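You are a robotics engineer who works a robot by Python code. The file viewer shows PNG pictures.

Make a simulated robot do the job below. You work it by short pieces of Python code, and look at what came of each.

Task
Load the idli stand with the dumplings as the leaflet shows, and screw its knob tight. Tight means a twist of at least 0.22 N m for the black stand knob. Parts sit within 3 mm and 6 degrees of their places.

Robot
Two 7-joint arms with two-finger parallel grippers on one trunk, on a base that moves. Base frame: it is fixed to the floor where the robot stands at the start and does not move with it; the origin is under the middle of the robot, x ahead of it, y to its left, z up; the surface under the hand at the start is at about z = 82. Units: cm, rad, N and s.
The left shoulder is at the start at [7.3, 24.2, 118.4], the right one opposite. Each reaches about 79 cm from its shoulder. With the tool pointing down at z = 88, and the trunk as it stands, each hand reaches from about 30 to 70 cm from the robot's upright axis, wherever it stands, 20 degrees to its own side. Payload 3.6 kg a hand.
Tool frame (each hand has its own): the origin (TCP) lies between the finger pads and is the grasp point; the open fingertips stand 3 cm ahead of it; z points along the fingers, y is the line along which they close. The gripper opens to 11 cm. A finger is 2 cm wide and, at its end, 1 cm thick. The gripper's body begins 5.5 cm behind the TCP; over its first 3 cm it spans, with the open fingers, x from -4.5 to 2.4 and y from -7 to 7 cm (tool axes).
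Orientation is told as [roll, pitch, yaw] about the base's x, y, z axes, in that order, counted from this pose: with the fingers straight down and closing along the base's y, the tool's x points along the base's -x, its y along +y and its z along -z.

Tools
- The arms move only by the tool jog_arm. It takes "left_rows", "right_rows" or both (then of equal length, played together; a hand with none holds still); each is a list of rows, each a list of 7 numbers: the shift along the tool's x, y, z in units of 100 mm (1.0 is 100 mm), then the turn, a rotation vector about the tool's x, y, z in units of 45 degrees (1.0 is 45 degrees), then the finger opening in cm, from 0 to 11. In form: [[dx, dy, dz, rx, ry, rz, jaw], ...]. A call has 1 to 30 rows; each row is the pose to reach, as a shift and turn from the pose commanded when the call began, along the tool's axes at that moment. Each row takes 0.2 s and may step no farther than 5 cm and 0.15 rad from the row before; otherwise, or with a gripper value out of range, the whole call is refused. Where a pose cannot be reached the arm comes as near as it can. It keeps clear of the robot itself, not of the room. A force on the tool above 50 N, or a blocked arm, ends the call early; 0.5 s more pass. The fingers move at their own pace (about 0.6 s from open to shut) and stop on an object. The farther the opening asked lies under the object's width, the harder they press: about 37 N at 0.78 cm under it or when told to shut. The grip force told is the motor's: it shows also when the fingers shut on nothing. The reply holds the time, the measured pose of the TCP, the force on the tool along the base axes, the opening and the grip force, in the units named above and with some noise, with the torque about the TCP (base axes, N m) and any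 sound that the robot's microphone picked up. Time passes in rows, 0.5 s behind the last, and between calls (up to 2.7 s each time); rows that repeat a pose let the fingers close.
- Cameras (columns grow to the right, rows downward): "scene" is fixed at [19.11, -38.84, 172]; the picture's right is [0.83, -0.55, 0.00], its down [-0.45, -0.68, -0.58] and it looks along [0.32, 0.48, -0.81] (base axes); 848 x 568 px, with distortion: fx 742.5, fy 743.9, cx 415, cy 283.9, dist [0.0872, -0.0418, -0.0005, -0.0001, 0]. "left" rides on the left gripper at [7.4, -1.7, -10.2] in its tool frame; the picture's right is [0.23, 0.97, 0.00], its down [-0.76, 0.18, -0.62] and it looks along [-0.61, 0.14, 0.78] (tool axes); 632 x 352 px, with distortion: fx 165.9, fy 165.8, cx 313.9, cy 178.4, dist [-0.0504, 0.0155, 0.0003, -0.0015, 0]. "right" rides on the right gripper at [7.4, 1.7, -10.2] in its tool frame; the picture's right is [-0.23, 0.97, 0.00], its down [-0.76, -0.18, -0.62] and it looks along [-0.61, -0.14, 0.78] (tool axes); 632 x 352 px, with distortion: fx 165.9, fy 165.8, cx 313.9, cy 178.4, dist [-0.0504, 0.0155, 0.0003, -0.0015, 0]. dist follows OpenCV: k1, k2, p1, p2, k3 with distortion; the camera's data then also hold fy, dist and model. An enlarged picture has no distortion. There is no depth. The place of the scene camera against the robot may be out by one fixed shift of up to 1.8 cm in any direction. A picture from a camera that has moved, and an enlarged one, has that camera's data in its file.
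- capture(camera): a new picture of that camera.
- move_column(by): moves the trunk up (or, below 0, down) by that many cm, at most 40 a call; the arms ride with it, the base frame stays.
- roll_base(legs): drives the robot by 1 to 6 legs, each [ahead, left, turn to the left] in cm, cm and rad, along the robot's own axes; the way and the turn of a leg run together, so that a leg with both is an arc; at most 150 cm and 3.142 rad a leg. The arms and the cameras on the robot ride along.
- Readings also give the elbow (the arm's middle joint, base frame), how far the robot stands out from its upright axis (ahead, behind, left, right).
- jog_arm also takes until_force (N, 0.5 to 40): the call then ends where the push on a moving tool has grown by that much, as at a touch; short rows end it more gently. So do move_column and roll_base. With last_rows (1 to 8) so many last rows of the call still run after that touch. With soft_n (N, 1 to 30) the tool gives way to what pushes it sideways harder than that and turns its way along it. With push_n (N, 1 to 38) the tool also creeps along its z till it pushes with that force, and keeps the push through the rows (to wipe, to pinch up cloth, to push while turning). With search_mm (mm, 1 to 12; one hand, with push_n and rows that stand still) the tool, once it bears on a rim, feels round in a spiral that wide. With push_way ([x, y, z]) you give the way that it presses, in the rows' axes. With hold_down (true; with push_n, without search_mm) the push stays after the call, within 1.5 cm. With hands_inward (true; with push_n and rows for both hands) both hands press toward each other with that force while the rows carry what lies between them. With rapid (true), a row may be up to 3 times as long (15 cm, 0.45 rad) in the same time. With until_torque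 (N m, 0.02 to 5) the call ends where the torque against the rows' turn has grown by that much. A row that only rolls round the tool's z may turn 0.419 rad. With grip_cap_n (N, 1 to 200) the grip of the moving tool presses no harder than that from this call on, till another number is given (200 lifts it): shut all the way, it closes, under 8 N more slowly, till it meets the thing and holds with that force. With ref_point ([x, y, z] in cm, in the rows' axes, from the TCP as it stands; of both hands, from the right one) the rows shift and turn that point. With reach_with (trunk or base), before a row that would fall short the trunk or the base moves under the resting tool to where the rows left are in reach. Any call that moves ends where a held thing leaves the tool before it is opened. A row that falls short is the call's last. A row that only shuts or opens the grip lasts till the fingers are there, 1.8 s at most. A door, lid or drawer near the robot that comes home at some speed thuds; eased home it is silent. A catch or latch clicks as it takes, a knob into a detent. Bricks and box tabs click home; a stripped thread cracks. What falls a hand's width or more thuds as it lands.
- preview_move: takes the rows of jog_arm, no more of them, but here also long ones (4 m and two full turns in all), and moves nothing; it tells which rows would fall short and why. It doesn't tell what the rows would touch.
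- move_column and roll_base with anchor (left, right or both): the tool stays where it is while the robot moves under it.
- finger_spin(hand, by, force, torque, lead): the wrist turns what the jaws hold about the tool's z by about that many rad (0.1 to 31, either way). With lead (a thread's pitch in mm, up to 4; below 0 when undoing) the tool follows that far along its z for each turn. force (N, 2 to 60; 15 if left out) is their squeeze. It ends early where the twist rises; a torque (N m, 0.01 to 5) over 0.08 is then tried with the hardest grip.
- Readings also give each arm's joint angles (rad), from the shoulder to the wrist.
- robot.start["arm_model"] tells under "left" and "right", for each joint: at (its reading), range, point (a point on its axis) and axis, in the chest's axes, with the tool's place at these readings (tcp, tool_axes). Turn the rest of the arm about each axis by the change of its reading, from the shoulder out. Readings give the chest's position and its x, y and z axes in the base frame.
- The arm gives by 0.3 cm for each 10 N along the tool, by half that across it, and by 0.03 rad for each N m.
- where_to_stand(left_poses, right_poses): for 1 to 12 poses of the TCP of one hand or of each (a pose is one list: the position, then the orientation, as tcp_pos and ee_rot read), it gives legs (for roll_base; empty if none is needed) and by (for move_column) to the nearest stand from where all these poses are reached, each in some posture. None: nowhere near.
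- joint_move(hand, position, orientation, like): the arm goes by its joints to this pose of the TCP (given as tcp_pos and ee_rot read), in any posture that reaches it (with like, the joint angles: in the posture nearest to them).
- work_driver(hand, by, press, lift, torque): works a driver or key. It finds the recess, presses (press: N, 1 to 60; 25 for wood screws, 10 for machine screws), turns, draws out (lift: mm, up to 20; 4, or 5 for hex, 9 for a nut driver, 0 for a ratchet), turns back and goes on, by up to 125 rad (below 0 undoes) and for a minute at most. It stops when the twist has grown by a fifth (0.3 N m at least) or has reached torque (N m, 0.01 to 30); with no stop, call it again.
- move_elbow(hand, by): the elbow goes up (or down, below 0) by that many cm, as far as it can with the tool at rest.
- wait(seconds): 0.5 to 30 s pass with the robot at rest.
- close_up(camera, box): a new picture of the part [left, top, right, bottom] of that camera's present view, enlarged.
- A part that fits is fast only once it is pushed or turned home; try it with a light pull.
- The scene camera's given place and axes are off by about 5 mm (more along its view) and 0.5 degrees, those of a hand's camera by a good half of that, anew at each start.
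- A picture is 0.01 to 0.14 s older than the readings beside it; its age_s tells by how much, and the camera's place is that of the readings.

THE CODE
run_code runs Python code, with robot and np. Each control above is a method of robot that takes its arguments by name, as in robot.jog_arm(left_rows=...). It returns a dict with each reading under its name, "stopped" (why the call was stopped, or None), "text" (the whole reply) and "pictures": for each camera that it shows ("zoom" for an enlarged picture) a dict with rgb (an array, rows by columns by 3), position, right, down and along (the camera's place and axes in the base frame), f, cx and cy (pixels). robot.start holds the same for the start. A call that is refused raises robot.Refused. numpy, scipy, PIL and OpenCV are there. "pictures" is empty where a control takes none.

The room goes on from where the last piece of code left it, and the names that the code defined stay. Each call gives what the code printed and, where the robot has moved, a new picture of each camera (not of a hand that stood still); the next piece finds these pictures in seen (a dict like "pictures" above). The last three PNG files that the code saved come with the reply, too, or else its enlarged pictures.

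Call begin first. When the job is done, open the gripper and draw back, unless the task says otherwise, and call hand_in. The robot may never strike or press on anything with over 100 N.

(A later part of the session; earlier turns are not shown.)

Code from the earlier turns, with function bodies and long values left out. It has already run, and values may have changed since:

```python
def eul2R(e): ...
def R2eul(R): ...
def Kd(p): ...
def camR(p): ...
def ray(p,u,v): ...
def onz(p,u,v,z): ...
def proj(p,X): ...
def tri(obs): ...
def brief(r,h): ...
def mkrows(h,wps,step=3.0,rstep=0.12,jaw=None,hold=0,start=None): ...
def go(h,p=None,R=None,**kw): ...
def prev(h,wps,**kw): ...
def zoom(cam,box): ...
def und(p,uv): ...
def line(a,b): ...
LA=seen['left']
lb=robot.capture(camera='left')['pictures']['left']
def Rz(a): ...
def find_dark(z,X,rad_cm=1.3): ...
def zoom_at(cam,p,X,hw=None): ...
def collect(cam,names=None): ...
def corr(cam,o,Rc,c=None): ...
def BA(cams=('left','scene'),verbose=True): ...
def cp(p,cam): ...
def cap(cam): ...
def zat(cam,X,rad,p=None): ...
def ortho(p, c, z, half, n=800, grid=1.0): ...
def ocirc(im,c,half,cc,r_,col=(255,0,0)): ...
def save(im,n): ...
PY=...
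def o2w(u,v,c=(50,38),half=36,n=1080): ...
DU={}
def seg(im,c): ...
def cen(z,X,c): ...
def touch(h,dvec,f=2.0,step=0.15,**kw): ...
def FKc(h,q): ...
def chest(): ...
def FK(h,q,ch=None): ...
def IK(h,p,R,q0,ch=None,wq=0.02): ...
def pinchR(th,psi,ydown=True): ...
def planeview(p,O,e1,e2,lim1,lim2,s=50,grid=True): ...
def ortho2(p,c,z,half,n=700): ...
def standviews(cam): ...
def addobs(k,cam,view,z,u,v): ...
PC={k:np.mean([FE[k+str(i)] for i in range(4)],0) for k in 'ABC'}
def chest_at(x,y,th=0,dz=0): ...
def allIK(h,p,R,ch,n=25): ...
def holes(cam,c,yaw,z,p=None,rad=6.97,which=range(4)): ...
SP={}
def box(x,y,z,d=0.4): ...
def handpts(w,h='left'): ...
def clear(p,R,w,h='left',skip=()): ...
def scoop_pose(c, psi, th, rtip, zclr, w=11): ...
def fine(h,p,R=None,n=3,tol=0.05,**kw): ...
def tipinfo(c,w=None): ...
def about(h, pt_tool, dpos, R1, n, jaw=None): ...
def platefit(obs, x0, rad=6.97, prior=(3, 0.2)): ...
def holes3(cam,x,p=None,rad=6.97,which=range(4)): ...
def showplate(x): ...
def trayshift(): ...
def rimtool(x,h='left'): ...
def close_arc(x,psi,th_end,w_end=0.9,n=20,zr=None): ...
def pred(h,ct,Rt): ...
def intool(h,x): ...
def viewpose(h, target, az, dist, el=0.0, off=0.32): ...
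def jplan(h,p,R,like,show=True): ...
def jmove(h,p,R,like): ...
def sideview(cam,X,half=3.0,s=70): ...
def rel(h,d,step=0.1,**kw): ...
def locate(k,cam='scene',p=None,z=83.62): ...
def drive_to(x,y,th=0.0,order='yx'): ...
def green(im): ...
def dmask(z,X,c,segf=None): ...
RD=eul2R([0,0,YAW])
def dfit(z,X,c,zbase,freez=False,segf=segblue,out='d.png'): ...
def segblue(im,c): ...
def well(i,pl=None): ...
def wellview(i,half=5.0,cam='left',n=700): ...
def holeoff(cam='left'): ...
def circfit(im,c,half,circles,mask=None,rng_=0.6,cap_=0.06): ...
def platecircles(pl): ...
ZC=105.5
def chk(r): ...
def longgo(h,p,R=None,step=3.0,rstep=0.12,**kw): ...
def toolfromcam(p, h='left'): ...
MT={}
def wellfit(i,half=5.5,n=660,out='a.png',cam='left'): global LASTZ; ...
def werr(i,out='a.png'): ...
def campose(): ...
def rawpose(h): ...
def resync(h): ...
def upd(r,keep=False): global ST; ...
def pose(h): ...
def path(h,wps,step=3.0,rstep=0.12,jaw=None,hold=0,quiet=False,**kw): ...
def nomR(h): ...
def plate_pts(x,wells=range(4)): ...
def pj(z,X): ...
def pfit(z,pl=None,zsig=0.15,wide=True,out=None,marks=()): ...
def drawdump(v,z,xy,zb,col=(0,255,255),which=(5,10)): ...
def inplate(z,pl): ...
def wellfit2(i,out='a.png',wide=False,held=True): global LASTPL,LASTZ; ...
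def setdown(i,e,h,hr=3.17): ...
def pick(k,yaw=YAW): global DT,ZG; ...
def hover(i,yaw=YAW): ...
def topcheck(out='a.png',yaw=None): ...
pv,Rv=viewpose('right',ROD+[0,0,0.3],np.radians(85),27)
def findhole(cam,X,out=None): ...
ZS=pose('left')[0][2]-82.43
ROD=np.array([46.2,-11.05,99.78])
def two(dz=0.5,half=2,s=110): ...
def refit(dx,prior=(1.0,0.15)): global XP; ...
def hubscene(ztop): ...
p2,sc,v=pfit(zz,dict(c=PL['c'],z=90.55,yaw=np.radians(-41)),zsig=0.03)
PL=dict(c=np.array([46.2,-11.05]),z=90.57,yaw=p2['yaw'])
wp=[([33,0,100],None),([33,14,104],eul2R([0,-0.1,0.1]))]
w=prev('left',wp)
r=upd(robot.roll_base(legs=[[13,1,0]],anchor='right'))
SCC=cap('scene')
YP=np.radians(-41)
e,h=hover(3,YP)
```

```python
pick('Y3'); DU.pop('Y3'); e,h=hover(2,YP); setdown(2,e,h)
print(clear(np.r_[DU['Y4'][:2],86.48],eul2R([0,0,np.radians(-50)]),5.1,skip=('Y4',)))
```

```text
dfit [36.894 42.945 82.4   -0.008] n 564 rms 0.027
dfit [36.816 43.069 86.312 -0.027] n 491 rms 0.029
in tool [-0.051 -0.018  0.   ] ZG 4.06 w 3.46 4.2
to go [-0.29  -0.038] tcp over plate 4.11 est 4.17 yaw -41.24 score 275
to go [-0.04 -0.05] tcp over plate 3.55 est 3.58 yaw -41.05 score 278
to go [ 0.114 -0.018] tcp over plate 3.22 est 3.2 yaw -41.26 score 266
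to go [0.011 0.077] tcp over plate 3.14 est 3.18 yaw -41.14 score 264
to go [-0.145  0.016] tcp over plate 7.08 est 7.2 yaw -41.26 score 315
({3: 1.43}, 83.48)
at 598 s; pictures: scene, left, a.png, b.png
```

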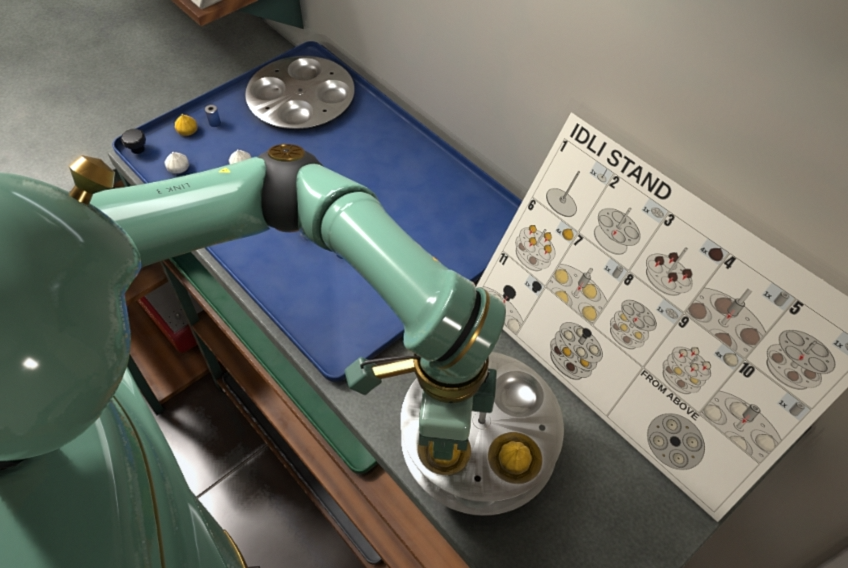

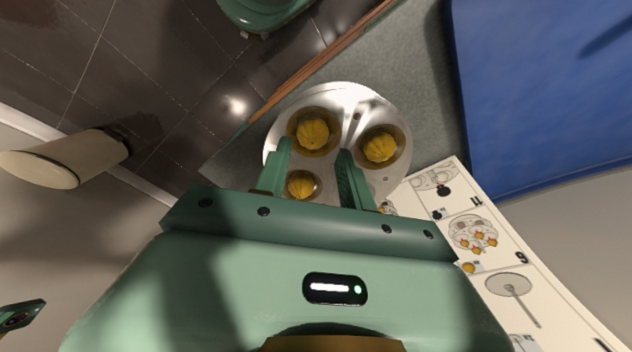

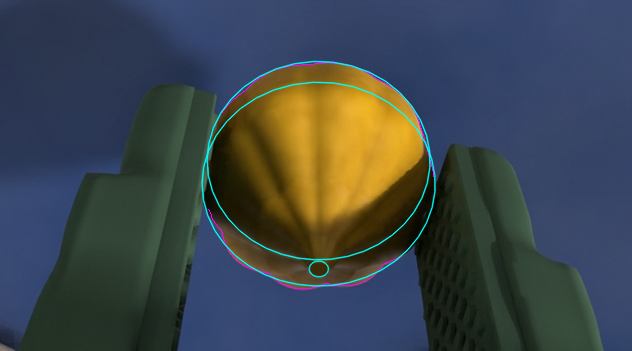

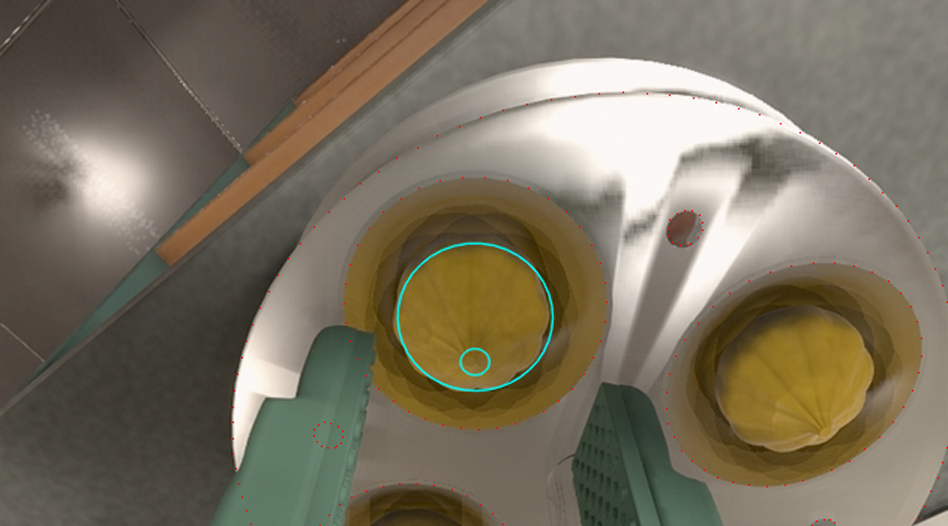

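```python
pick('Y4',np.radians(-50)); DU.pop('Y4'); e,h=hover(0,YP); setdown(0,e,h)
chk(rel('left',[0,0,ZC-pose('left')[0][2]],step=1.2,until_force=5,quiet=True))
def topcheck(out='a.png',yaw=0.0):
    R=eul2R([0,0,yaw]); cpos=np.r_[PL['c']+Rz(yaw)[:2,:2]@np.array([-5.5,-1.0]),max(116,PL['z']+27)]
    longgo('left',cpos-R@MT['left'],R,hold=2,jaw=10)
    z=zat('left',np.r_[PL['c'],PL['z']],8.5); pl,sc,v=pfit(z); print(pl,np.degrees(pl['yaw']),sc)
    im=ortho(z,pl['c'],pl['z']+2.31,9,n=900)
    for i in range(4): ocirc(im,pl['c'],9,well(i,pl),0.3,(0,255,255))
    save(im,out); PL['yaw']=pl['yaw']
topcheck('c.png')
```

```text
dfit [40.246 62.861 82.4    0.008] n 578 rms 0.027
dfit [39.942 62.813 86.326  0.009] n 484 rms 0.027
in tool [ 0.015 -0.001  0.   ] ZG 4.03 w 3.43 7.5
to go [-0.071  0.234] tcp over plate 4.04 est 4.2 yaw -41.25 score 266
to go [ 0.004 -0.028] tcp over plate 3.44 est 3.67 yaw -41.15 score 258
to go [-0.044 -0.012] tcp over plate 3.19 est 3.34 yaw -41.25 score 258
to go [ 0.046 -0.033] tcp over plate 7.24 est 7.33 yaw -41.14 score 282
{'c': array([ 46.139, -11.158]), 'z': np.float64(90.54866149583809), 'yaw': np.float64(-0.7206563897643544)} -41.29056961263237 662.7367572709128
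at 638 s; pictures: scene, left, a.png, b.png, c.png
```

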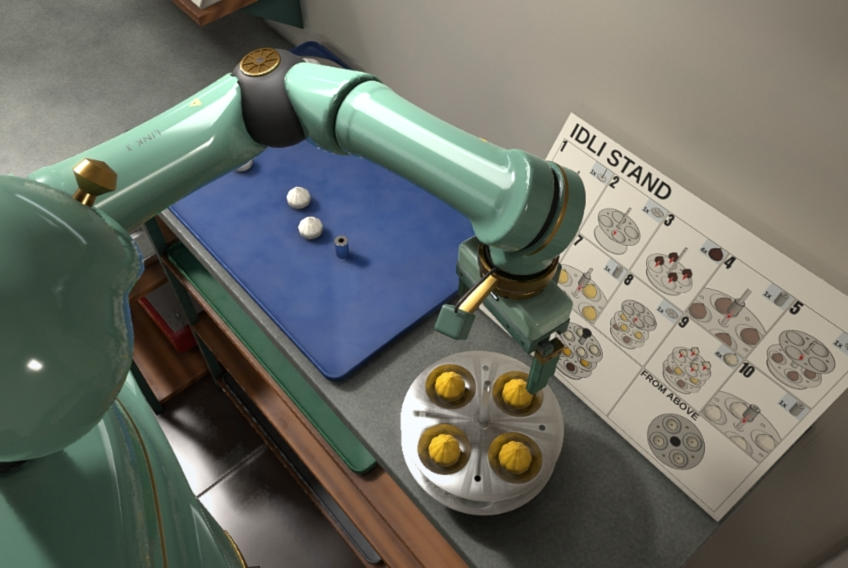

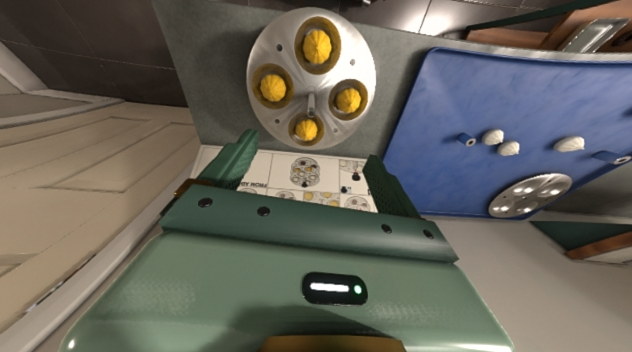

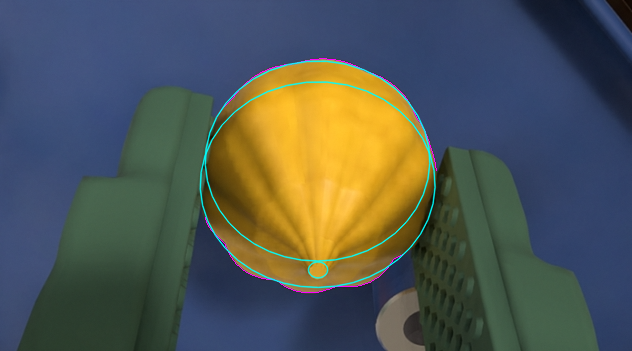

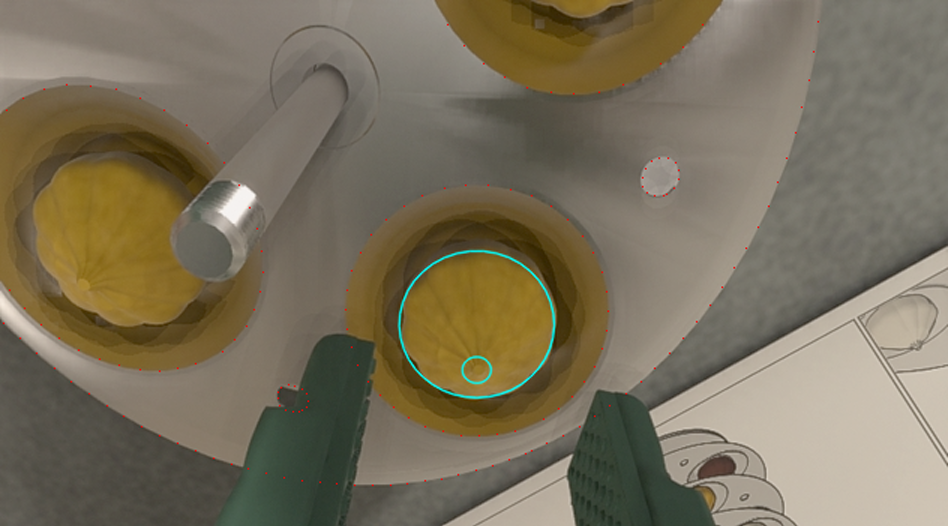

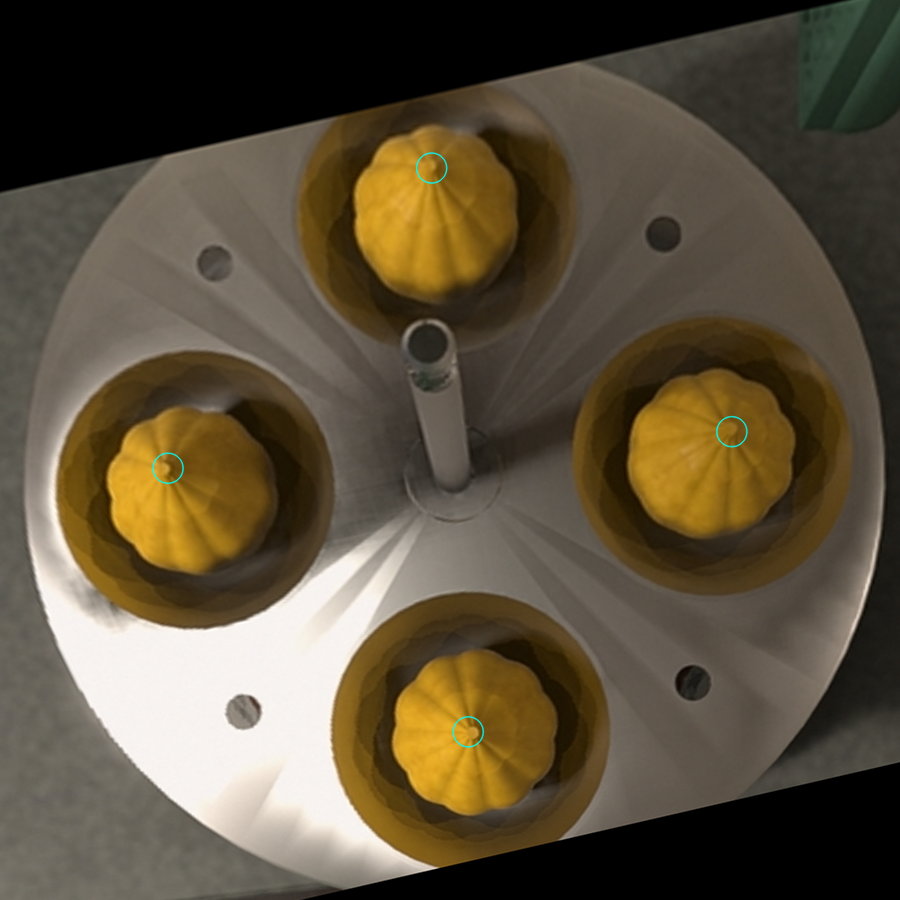

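```python
PL2=dict(PL)
SP[3]=SP[3]+[0.2,0,0]; SP[2]=SP[2]+[0.15,0,0]
RV0=eul2R([0,0,0.07])
def spacer_hover(k):
    X=SP[k]; longgo('left',[X[0],X[1],ZC-2],RV0,jaw=3.6)
    chk(go('left',[X[0],X[1],90.0],RV0,step=2.0,hold=2,quiet=True))
    a,im,z=findhole('left',X); pc,_=toolfromcam(z); t=pose('left')[0][:2]+(a-pc[:2]); print(a,t); save(im,'a.png'); return t
t=spacer_hover(3)
r=go('right',pv,Rv,step=2,hold=2)
```

```text
[44.781 61.886] [44.786 61.88 ]
t 647.0 right pos [46.67, -26.03, 103.64] rot [0.005, -1.231, 1.479] F [-0.1, 0.1, 0.0] T [-0.01, 0.01, -0.02] w 10.99 gf 0.1 stop None
   >> ["right joints allow a turn about the tool's z of: [1.571, -4.712]"]
at 647 s; pictures: scene, right, left, a.png
```

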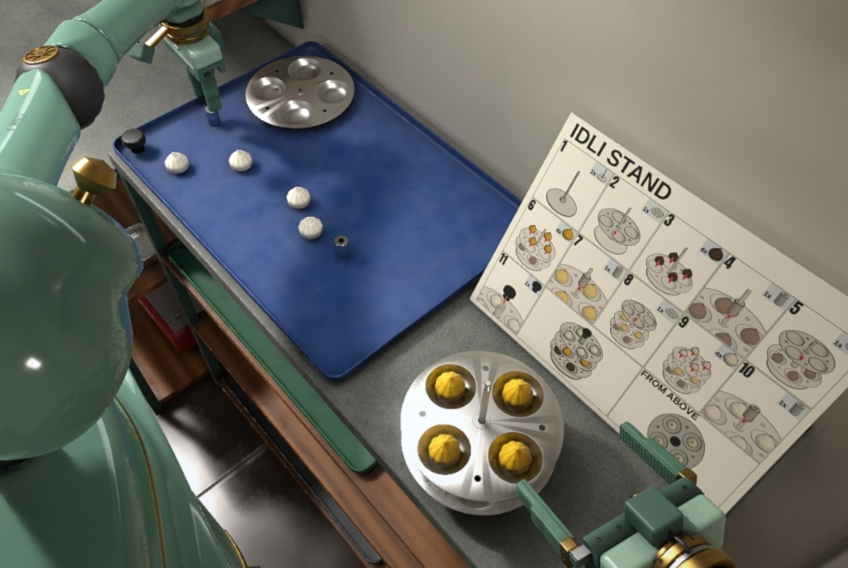

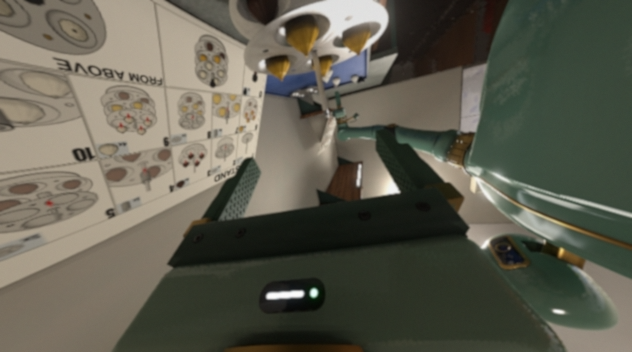

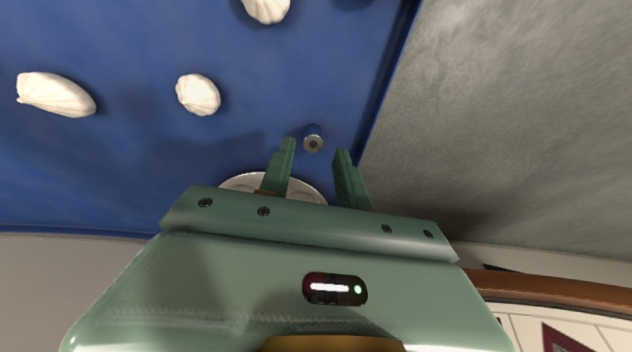

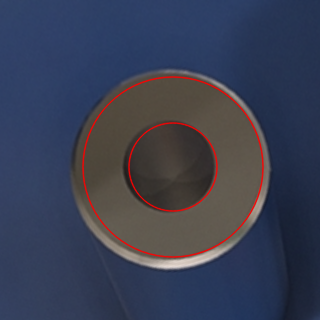

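```python
def spacer_carry(t):
    global ZS
    chk(go('left',[t[0],t[1],86.95],RV0,step=0.5,until_force=4,hold=1,quiet=True))
    r=go('left',None,None,jaw=0,hold=6,grip_cap_n=15); ZS=pose('left')[0][2]-82.43
    assert 1.7<r['left_grip_width']<2.1
    chk(rel('left',[0,0,4],step=0.8,quiet=True))
    chk(rel('left',[0,0,102.3+ZS-pose('left')[0][2]],step=2,quiet=True))
    longgo('left',[ROD[0],ROD[1],102.3+ZS],RV0,step=2.5)
    r=go('left',[ROD[0],ROD[1],100.45+ZS],RV0,step=0.4,hold=2,until_force=4)
    save(np.hstack([sideview('left',ROD+[0,0,0.0],3.3,66),sideview('right',ROD+[0,0,0.8],2,110)[:436]][0:1]),'b.png')
    save(sideview('right',ROD+[0,0,0.8],2,110),'a.png')
spacer_carry(t); SP.pop(3)
```

```text
t 651.4 left pos [44.93, 62.0, 86.98] rot [0.0, 0.002, 0.069] F [1.1, 0.1, 0.1] T [0.01, -0.02, -0.02] w 1.89 gf 13.9 stop None
   >> ["left joints allow a turn about the tool's z of: [2.793, -3.316]"]
t 663.6 left pos [46.32, -10.99, 104.98] rot [-0.001, -0.003, 0.071] F [1.1, -0.2, -0.6] T [0.01, 0.0, -0.01] w 1.89 gf 14.3 stop None
   >> ["left joints allow a turn about the tool's z of: [5.76, -1.571]"]
left picture right = [ 0.29  -0.957  0.   ]
right picture right = [ 0.996 -0.092  0.   ]
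right picture right = [ 0.996 -0.092  0.   ]
at 664 s; pictures: scene, left, b.png, a.png
```

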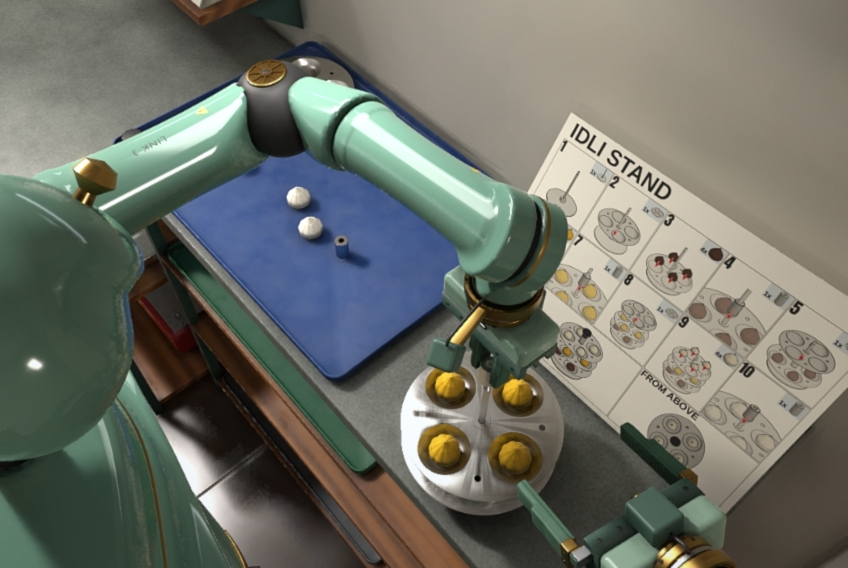

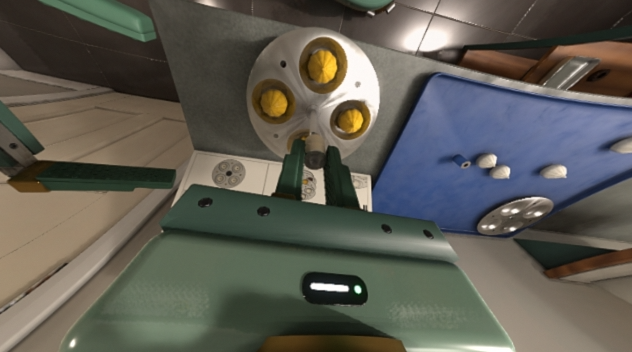

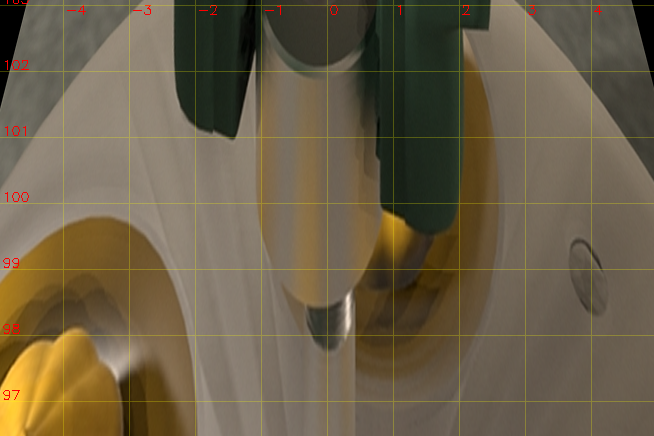

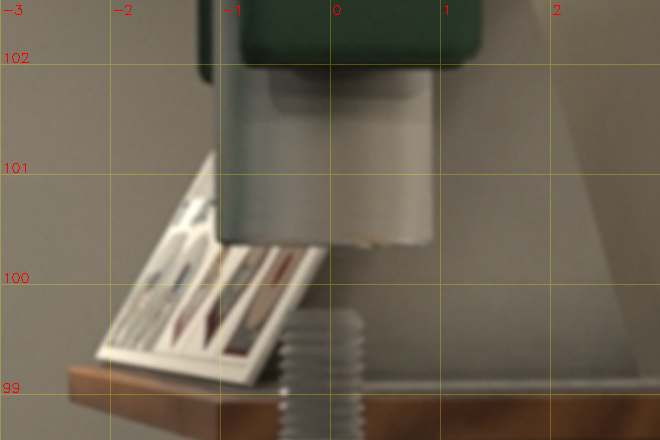

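```python
r=rel('left',[-0.04,-0.13,-0.35],step=0.1,until_force=3.5,hold=1,quiet=True)
save(sideview('left',ROD+[0,0,-0.5],2,110),'b.png'); save(sideview('right',ROD+[0,0,0.5],2,110),'a.png')
```

```text
left picture right = [ 0.314 -0.95   0.   ]
right picture right = [ 0.996 -0.092  0.   ]
at 665 s; pictures: scene, b.png, a.png
```

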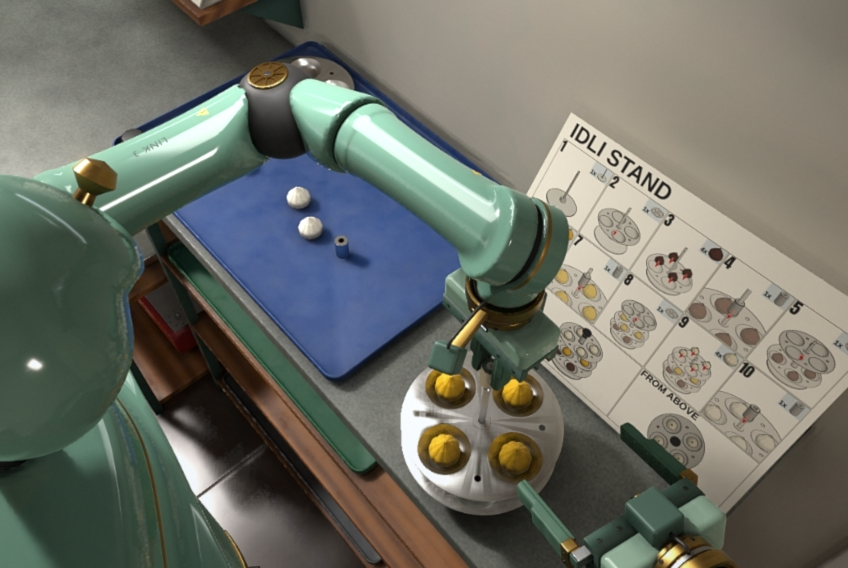

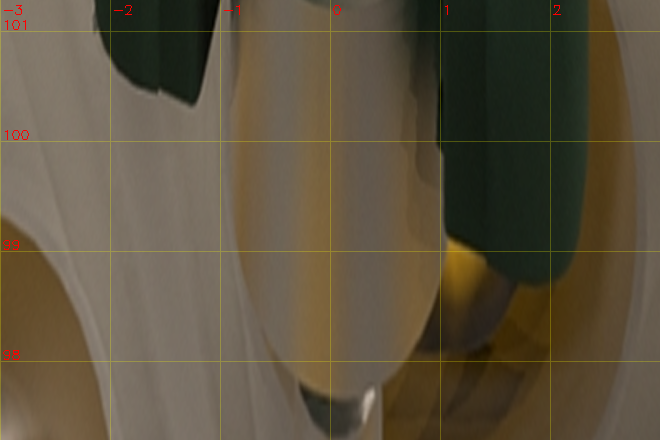

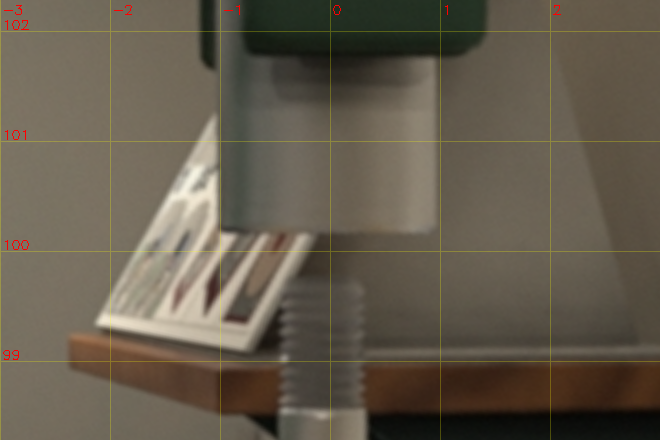

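```python
r=rel('left',[-0.05,0,-2.3],step=0.08,until_force=4,hold=1)
save(sideview('right',ROD+[0,0,-1],2,110),'a.png')
if not r['stopped']:
    for i in range(3):
        z=pose('left')[0][2]; zt=90.68+ZS+0.6
        if z<zt+0.3: break
        r=rel('left',[0,0,max(-4.0,zt-z)],step=0.25,until_force=5)
        if r['stopped']: break
```

```text
t 669.8 left pos [46.06, -11.06, 103.1] rot [-0.001, -0.003, 0.071] F [0.8, -0.3, 0.1] T [0.0, -0.01, 0.01] w 1.89 gf 14.4 stop stopped in row 23 (left hand): the force on the tool changed by as much as was asked; the commanded pose now lies on the row's line, as far along as the tool got
   >> ["left joints allow a turn about the tool's z of: [5.585, -1.571]", "stopped in row 23 (left hand): the force on the tool changed by as much as was asked; the commanded pose now lies on the row's line, as far along as the tool got"]
right picture right = [ 0.996 -0.092  0.   ]
at 670 s; pictures: scene, left, a.png
```

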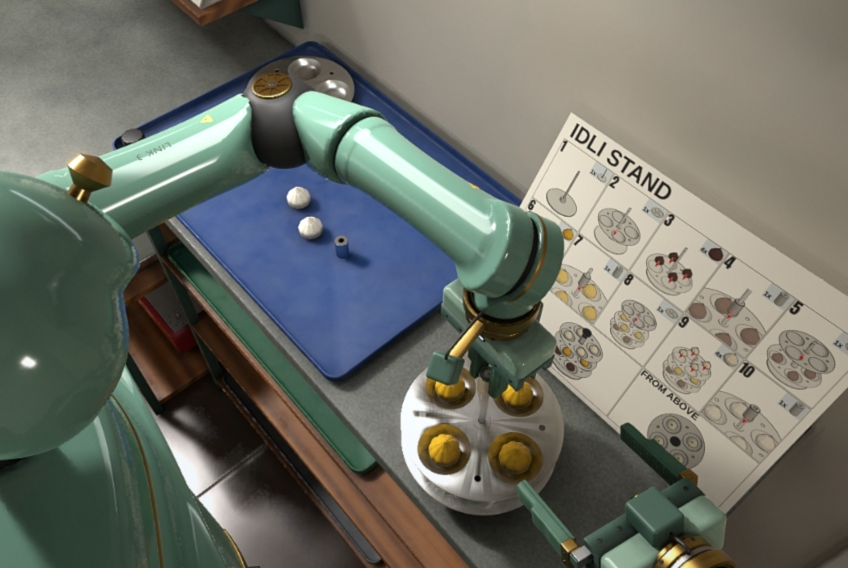

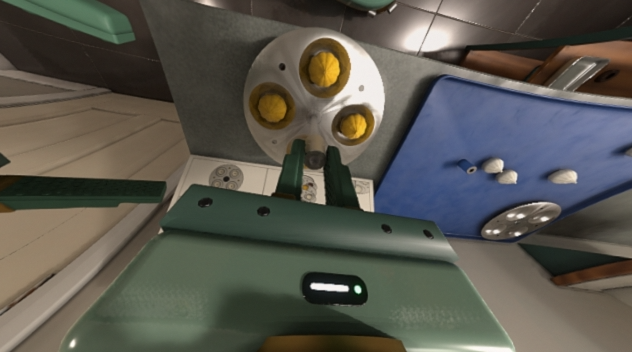

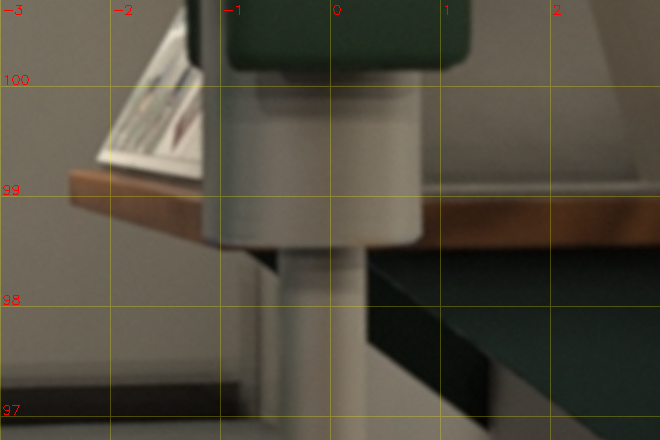

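```python
r=rel('left',[0.06,0,0.0],step=0.1,hold=1,quiet=True)
r=rel('left',[0,0,-1.0],step=0.1,until_force=5)
if not r['stopped']:
    for i in range(3):
        z=pose('left')[0][2]; zt=90.68+ZS+0.6
        if z<zt+0.3: break
        r=rel('left',[0,0,max(-4.0,zt-z)],step=0.25,until_force=5)
        if r['stopped']: break
save(sideview('right',[ROD[0],ROD[1],pose('left')[0][2]-ZS+1],3,80),'a.png')
```

```text
t 672.5 left pos [46.28, -11.15, 102.05] rot [-0.001, -0.001, 0.071] F [0.8, -0.5, -0.9] T [0.01, -0.01, -0.03] w 1.89 gf 14.3 stop None
   >> ["left joints allow a turn about the tool's z of: [5.585, -1.571]"]
t 676.1 left pos [46.31, -11.28, 98.1] rot [0.001, -0.003, 0.071] F [-0.9, 1.0, 0.0] T [0.05, 0.01, -0.03] w 1.89 gf 14.6 stop None
   >> ["left joints allow a turn about the tool's z of: [5.585, -1.571]"]
t 678.5 left pos [46.2, -11.1, 96.0] rot [-0.001, -0.003, 0.071] F [0.3, 0.9, -0.3] T [-0.02, 0.02, 0.03] w 1.89 gf 14.7 stop None
   >> ["left joints allow a turn about the tool's z of: [5.585, -1.571]"]
right picture right = [ 0.996 -0.092  0.   ]
at 679 s; pictures: scene, left, a.png
```

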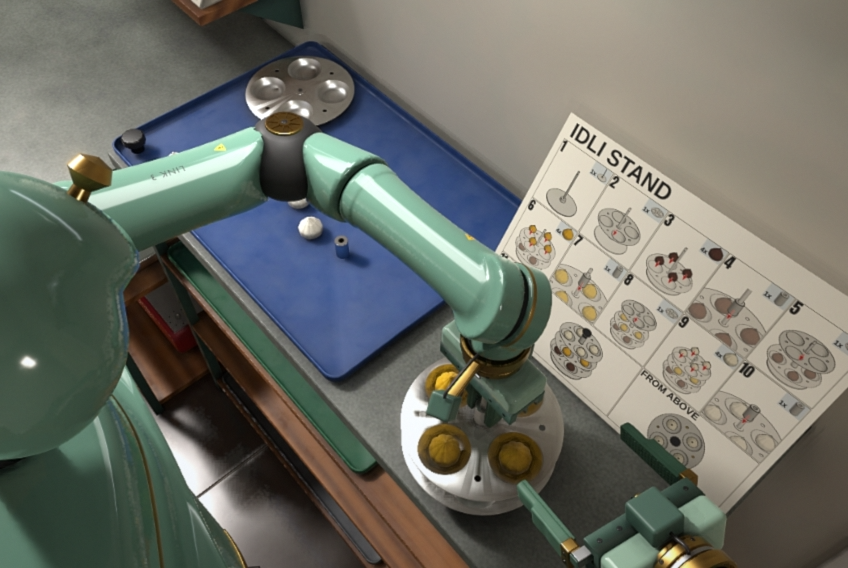

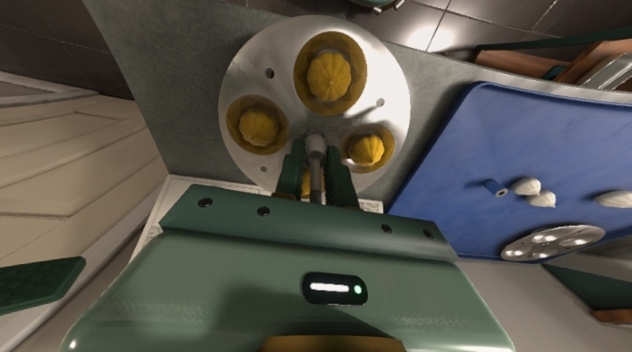

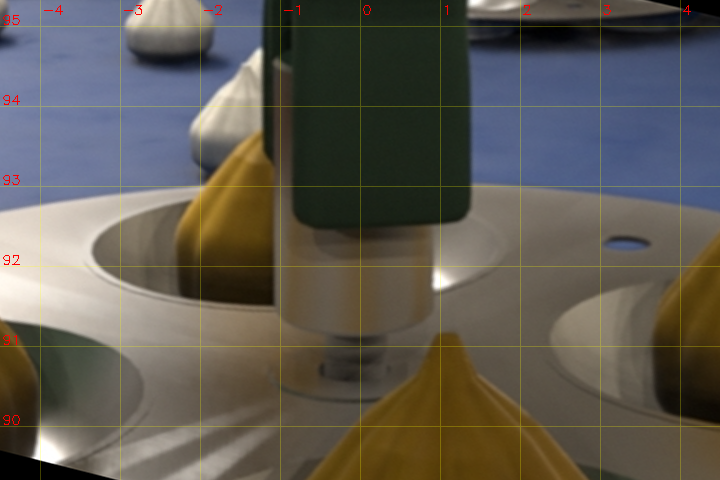

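```python
r=rel('left',[0,0,-0.95],step=0.06,until_force=3.0)
r=go('left',None,None,jaw=3.0,hold=3)
chk(rel('left',[0,0,ZC-pose('left')[0][2]],step=0.8,until_force=4))
save(sideview('right',[ROD[0],ROD[1],92],3,80),'a.png')
XA=np.r_[PC['A']+[0.25,0.1,0],0,0,PY['A']]
psi=np.radians(7); th=np.radians(58)
p55,R55=scoop_pose(XA,psi,th,9.8,0.0); print(clear(p55,R55,11))
for b in [(-5,12,0),(-5,18,0),(-3,8,0)]:
    ch=chest_at(*b); q=np.array([1.56,1.03,-1.6,1.5,1.38,-1.17,-0.34])
    for p,R in [(p55,R55),(p55+[0,0,2.6],pinchR(0.43,psi,False)),(np.array([46,48,103]),pinchR(0,psi,False))]:
        q,e,m=IK('left',p,R,q,ch); print(b,q.round(2),round(e,2),round(m,2),FK('left',q,ch)[2][3].round(0))
```

```text
t 681.5 left pos [46.22, -11.02, 95.16] rot [-0.001, -0.003, 0.071] F [1.3, -0.9, 1.7] T [-0.02, 0.0, -0.01] w 1.89 gf 14.6 stop stopped in row 13 (left hand): the force on the tool changed by as much as was asked; the commanded pose now lies on the row's line, as far along as the tool got
   >> ["left joints allow a turn about the tool's z of: [5.585, -1.745]", "stopped in row 13 (left hand): the force on the tool changed by as much as was asked; the commanded pose now lies on the row's line, as far along as the tool got"]
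t 682.7 left pos [46.13, -11.07, 95.13] rot [-0.001, -0.003, 0.071] F [0.6, -0.2, 0.6] T [0.01, 0.02, -0.03] w 3.02 gf 0.1 stop None
   >> ["left joints allow a turn about the tool's z of: [5.585, -1.745]"]
t 687.4 left pos [46.23, -11.26, 105.66] rot [-0.001, -0.003, 0.071] F [0.7, 0.0, 0.8] T [0.03, 0.0, -0.01] w 3.02 gf 0.1 stop None
   >> ["left joints allow a turn about the tool's z of: [5.76, -1.571]"]
right picture right = [ 0.996 -0.092  0.   ]
({}, 82.41)
(-5, 12, 0) [ 1.44  1.16 -1.63  1.46  1.38 -0.89 -0.7 ] 0.0 0.94 [ 17.  64. 114.]
(-5, 12, 0) [ 0.91  1.27 -1.2   1.68  0.07 -0.58  0.17] 0.0 0.83 [ 11.  65. 110.]
(-5, 12, 0) [ 0.76  1.36 -1.12  2.27 -0.27 -1.26  0.65] 0.0 0.24 [  9.  66. 112.]
(-5, 18, 0) [ 1.45  1.1  -1.64  1.59  1.26 -0.99 -0.45] 0.0 0.93 [ 19.  69. 114.]
(-5, 18, 0) [ 1.08  1.21 -1.42  1.8   0.1  -0.81  0.3 ] 0.0 0.72 [ 14.  70. 110.]
(-5, 18, 0) [ 0.92  1.2  -1.3   2.32 -0.15 -1.49  0.59] 0.0 0.19 [ 13.  70. 109.]
(-3, 8, 0) [ 1.42  1.24 -1.62  1.45  1.45 -0.83 -0.85] 0.0 0.94 [ 17.  61. 114.]
(-3, 8, 0) [ 0.75  1.34 -1.06  1.65 -0.01 -0.45  0.18] 0.0 0.86 [ 11.  62. 111.]
(-3, 8, 0) [ 0.65  1.52 -1.09  2.27 -0.38 -1.18  0.8 ] 0.0 0.24 [  8.  63. 115.]
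at 687 s; pictures: scene, left, a.png
```

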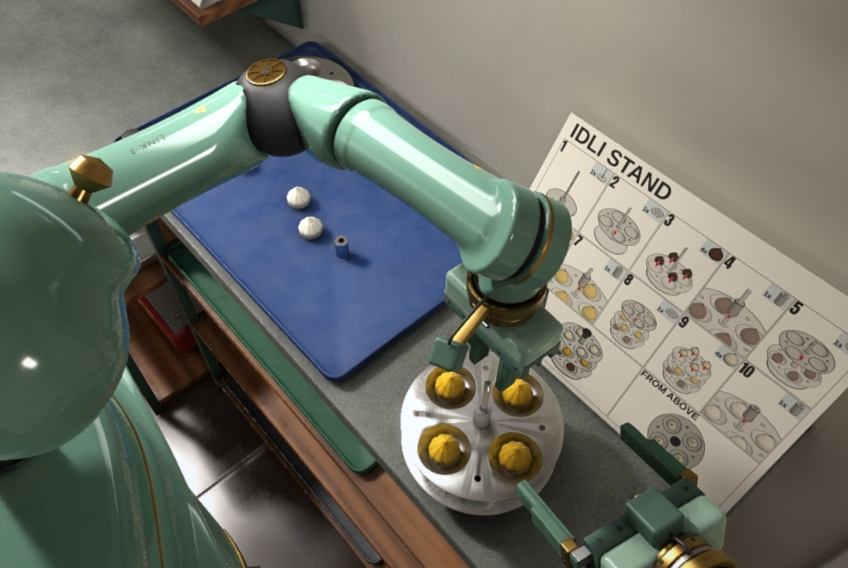

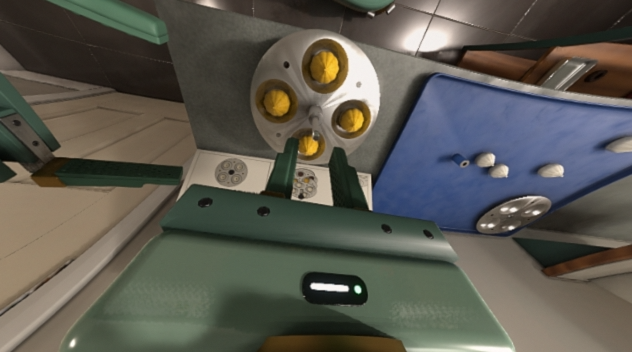

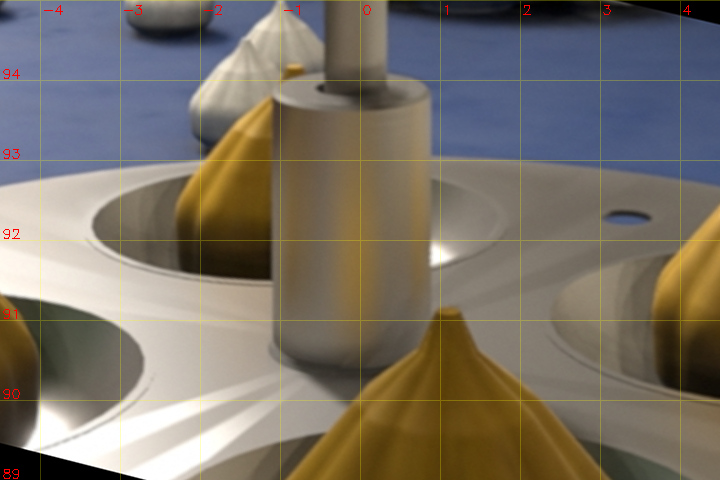

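```python
print('shelf corner',tri([(SCC,201,26),(cp(LA,'left'),521,165),(cp(lb,'left'),446,207)]))
print('bracket',tri([(SCC,302,28),(cp(lb,'left'),466,159)]))
chk(go('left',[44,18,105],eul2R([0,-0.2,0.0]),quiet=True))
r=go('right',pv+[-8,-16,3],Rv,step=2)
drive_to(-4,6,order='xy'); resync('left'); resync('right')
```

```text
shelf corner (array([49.735, 60.899, 97.054]), [4.15, 4.09, 8.16])
bracket (array([69.999, 75.638, 82.823]), [0.33, 0.33])
t 692.3 right pos [38.52, -42.14, 106.8] rot [0.004, -1.232, 1.479] F [0.2, 0.5, -0.4] T [0.02, 0.04, 0.01] w 10.99 gf 0.2 stop None
   >> ["right joints allow a turn about the tool's z of: [1.92, -4.014]"]
base [-4.04, 5.99, -0.006] None [39.62, 32.37, 105.09] [34.06, -27.89, 106.85]
at 695 s; pictures: scene, right, left
```

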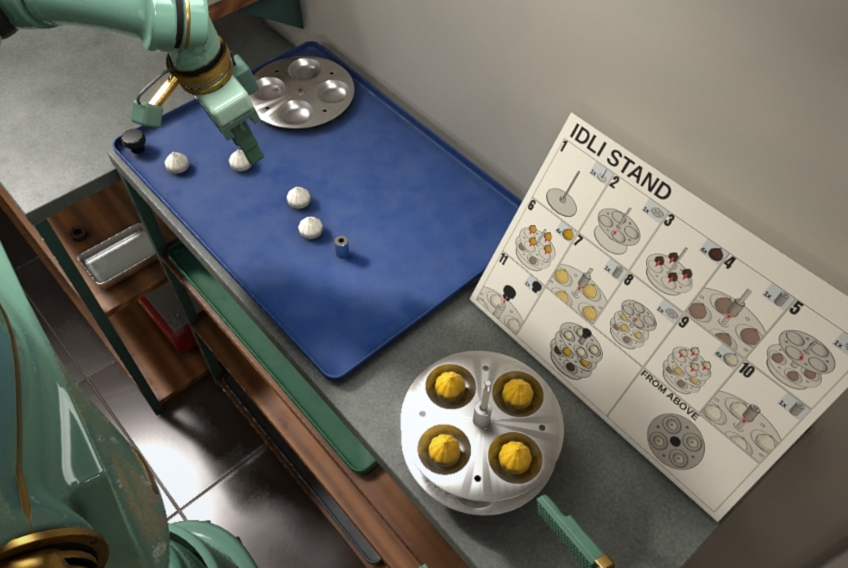

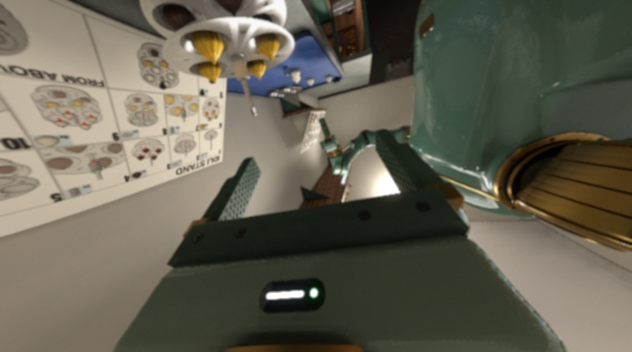

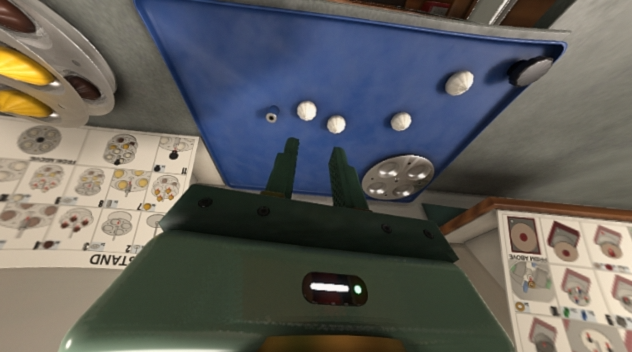

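```python
Lc=cp(seen['left'],'left')
print('shelf corner',tri([(SCC,201,26),(cp(LA,'left'),519,163),(Lc,492,198)]))
print('leaflet2 corner',tri([(SCC,199,8),(cp(LA,'left'),526,180),(Lc,497,211)]))
for a in [(p55,R55),(p55+[2,0,2.6],pinchR(0.43,psi,False))]:
    X=handpts(11)@a[1].T+a[0]; print(X.min(0),X.max(0))
```

```text
shelf corner (array([49.44 , 70.772, 94.472]), [0.18, 0.12, 0.26])
leaflet2 corner (array([50.319, 71.61 , 96.831]), [0.04, 0.08, 0.04])
[38.531 53.151 82.414] [ 60.93   68.843 109.337]
[34.056 52.153 83.844] [ 61.277  68.406 104.079]
at 695 s; pictures: none, as the robot has not moved
```

```python
psi=np.radians(14); u=np.array([np.cos(psi),np.sin(psi),0])
p55,R55=scoop_pose(XA,psi,th,9.8,0.0); print(clear(p55,R55,11),(handpts(11)@R55.T+p55).max(0))
p55,R55=scoop_pose(XA,psi,th,9.8,5.0)
longgo('left',[50,42,102],R55,jaw=11)
chk(go('left',p55+[0,0,3],R55,step=1.5,until_force=5,quiet=True))
r=go('left',p55,R55,step=1.0,hold=2,until_force=5); print(r['left_joint angles'],r['left_elbow'])
ob=holes3('left',XA); XA,e=platefit(ob,XA,prior=(np.array([1,1,0.08]),np.array([0.005,0.005,0.2]))); print(len(ob),e); showplate(XA)
save(cap('left')['rgb'],'a.png')
```

```text
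({}, 82.41) [ 61.042  67.268 109.337]
t 706.7 left pos [53.97, 58.07, 93.31] rot [0.561, 0.0, -1.323] F [-0.1, 0.1, 0.1] T [0.0, 0.01, -0.01] w 11.0 gf 0.1 stop None
   >> ["left joints allow a turn about the tool's z of: [2.269, -3.665]"]
[1.073, 1.213, -0.969, 1.464, 1.424, -1.213, -0.714] [15.56, 58.31, 111.32]
4 0.0012729907749932132
centre [60.348 59.796 83.689] euler deg [-0.018 -0.002  7.386]
at 707 s; pictures: scene, left, a.png
```

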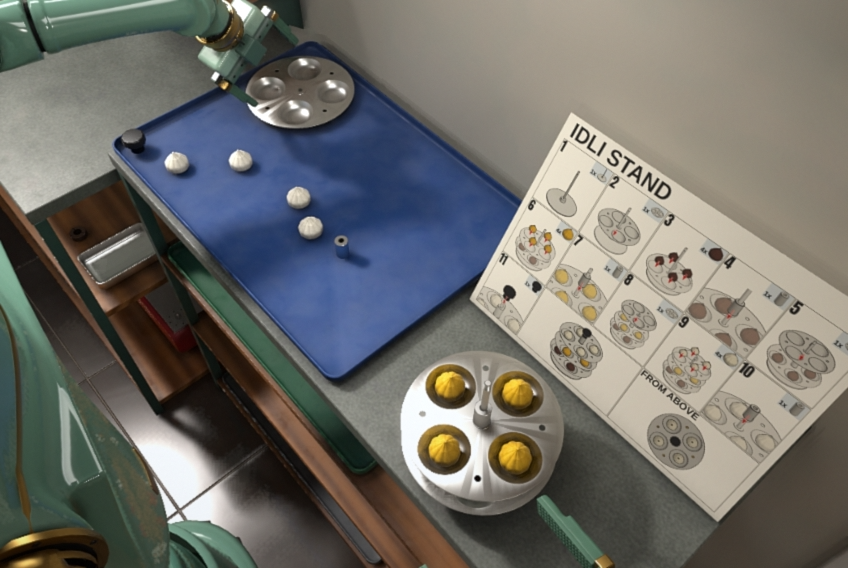

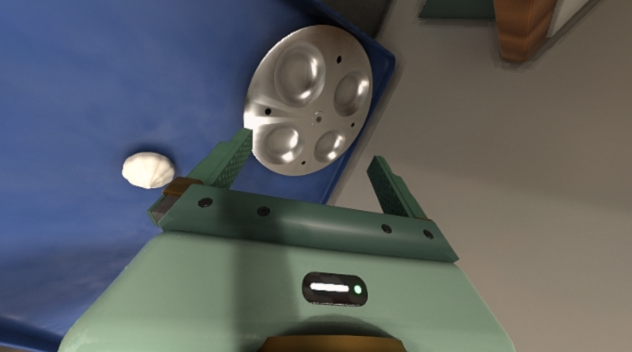

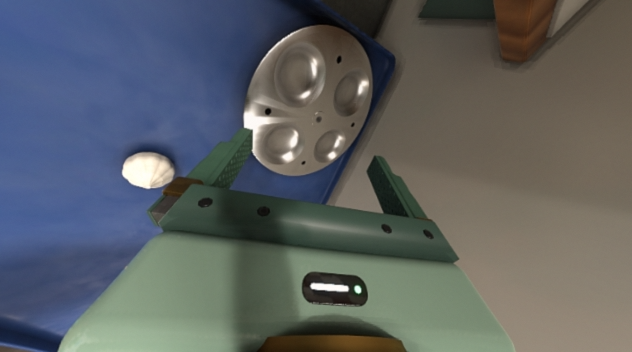

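```python
p,R=scoop_pose(XA,psi,th,9.85,0.5); r=go('left',p,R,step=0.6,until_force=4,quiet=True)
r=touch('left',[0,0,-0.9],f=2.5,step=0.05); tipinfo(XA[:3])
r=touch('left',u*0.3+np.array([0,0,0.05]),f=7,step=0.1)
r=touch('left',u*1.2,f=4,step=0.08); top=tipinfo(XA[:3])
XP=XA+np.r_[u*0.85,0,0,0]
ob=holes3('left',XP); XP,e=platefit(ob,XP,prior=(np.array([1,1,0.08]),np.array([0.02,0.02,0.2]))); print(len(ob),e); showplate(XP); tipinfo(XP[:3])
r=touch('left',u*0.2+np.array([0,0,1.0]),f=7,step=0.1)
XP=XP+np.array([0.1,0,0.45,0,0.06,0]); ob=holes3('left',XP); XP,e=platefit(ob,XP); showplate(XP); rimtool(XP)
save(zat('left',tipinfo(XP[:3]),2.0)['rgb'],'a.png')
```

```text
t 712.3 left pos [53.71, 58.07, 88.46] rot [0.558, -0.001, -1.332] F [0.6, -1.4, 1.2] T [-0.06, 0.02, 0.02] w 11.0 gf 0.0 stop stopped in row 14 (left hand): the force on the tool changed by as much as was asked; the commanded pose now lies on the row's line, as far along as the tool got
   >> ["left joints allow a turn about the tool's z of: [2.269, -3.84]", "stopped in row 14 (left hand): the force on the tool changed by as much as was asked; the commanded pose now lies on the row's line, as far along as the tool got"]
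tip top [50.721 57.337 83.003] r 9.94 bot z 82.49
t 713.3 left pos [54.04, 58.27, 88.4] rot [0.557, 0.0, -1.331] F [-0.1, -0.3, 0.2] T [0.0, 0.03, 0.02] w 11.01 gf 0.1 stop None
   >> ["left joints allow a turn about the tool's z of: [2.269, -3.84]"]
t 716.9 left pos [55.17, 58.72, 88.38] rot [0.559, 0.0, -1.333] F [-1.6, 0.6, -1.0] T [0.01, -0.01, -0.01] w 11.01 gf 0.0 stop None
   >> ["left joints allow a turn about the tool's z of: [2.094, -3.84]"]
tip top [52.185 57.827 82.979] r 8.4 bot z 82.47
4 0.0025472312097102484
centre [61.102 60.063 83.644] euler deg [0.065 0.096 7.188]
tip top [52.185 57.827 82.979] r 9.19 bot z 82.47
t 719.2 left pos [55.29, 58.71, 89.43] rot [0.554, 0.0, -1.335] F [-2.4, -0.1, -0.2] T [-0.04, 0.11, 0.0] w 11.01 gf 0.0 stop None
   >> ["left joints allow a turn about the tool's z of: [2.094, -3.84]"]
centre [61.247 59.998 84.142] euler deg [-0.024  2.793  6.752]
rim in tool [ 0.001 -5.391  2.343] centre in tool [-0.062  2.337  7.694] normal in tool [-0.006  0.569 -0.822]
tip top [52.352 57.903 83.979] r 9.14 bot z 83.47
at 719 s; pictures: scene, left, a.png
```

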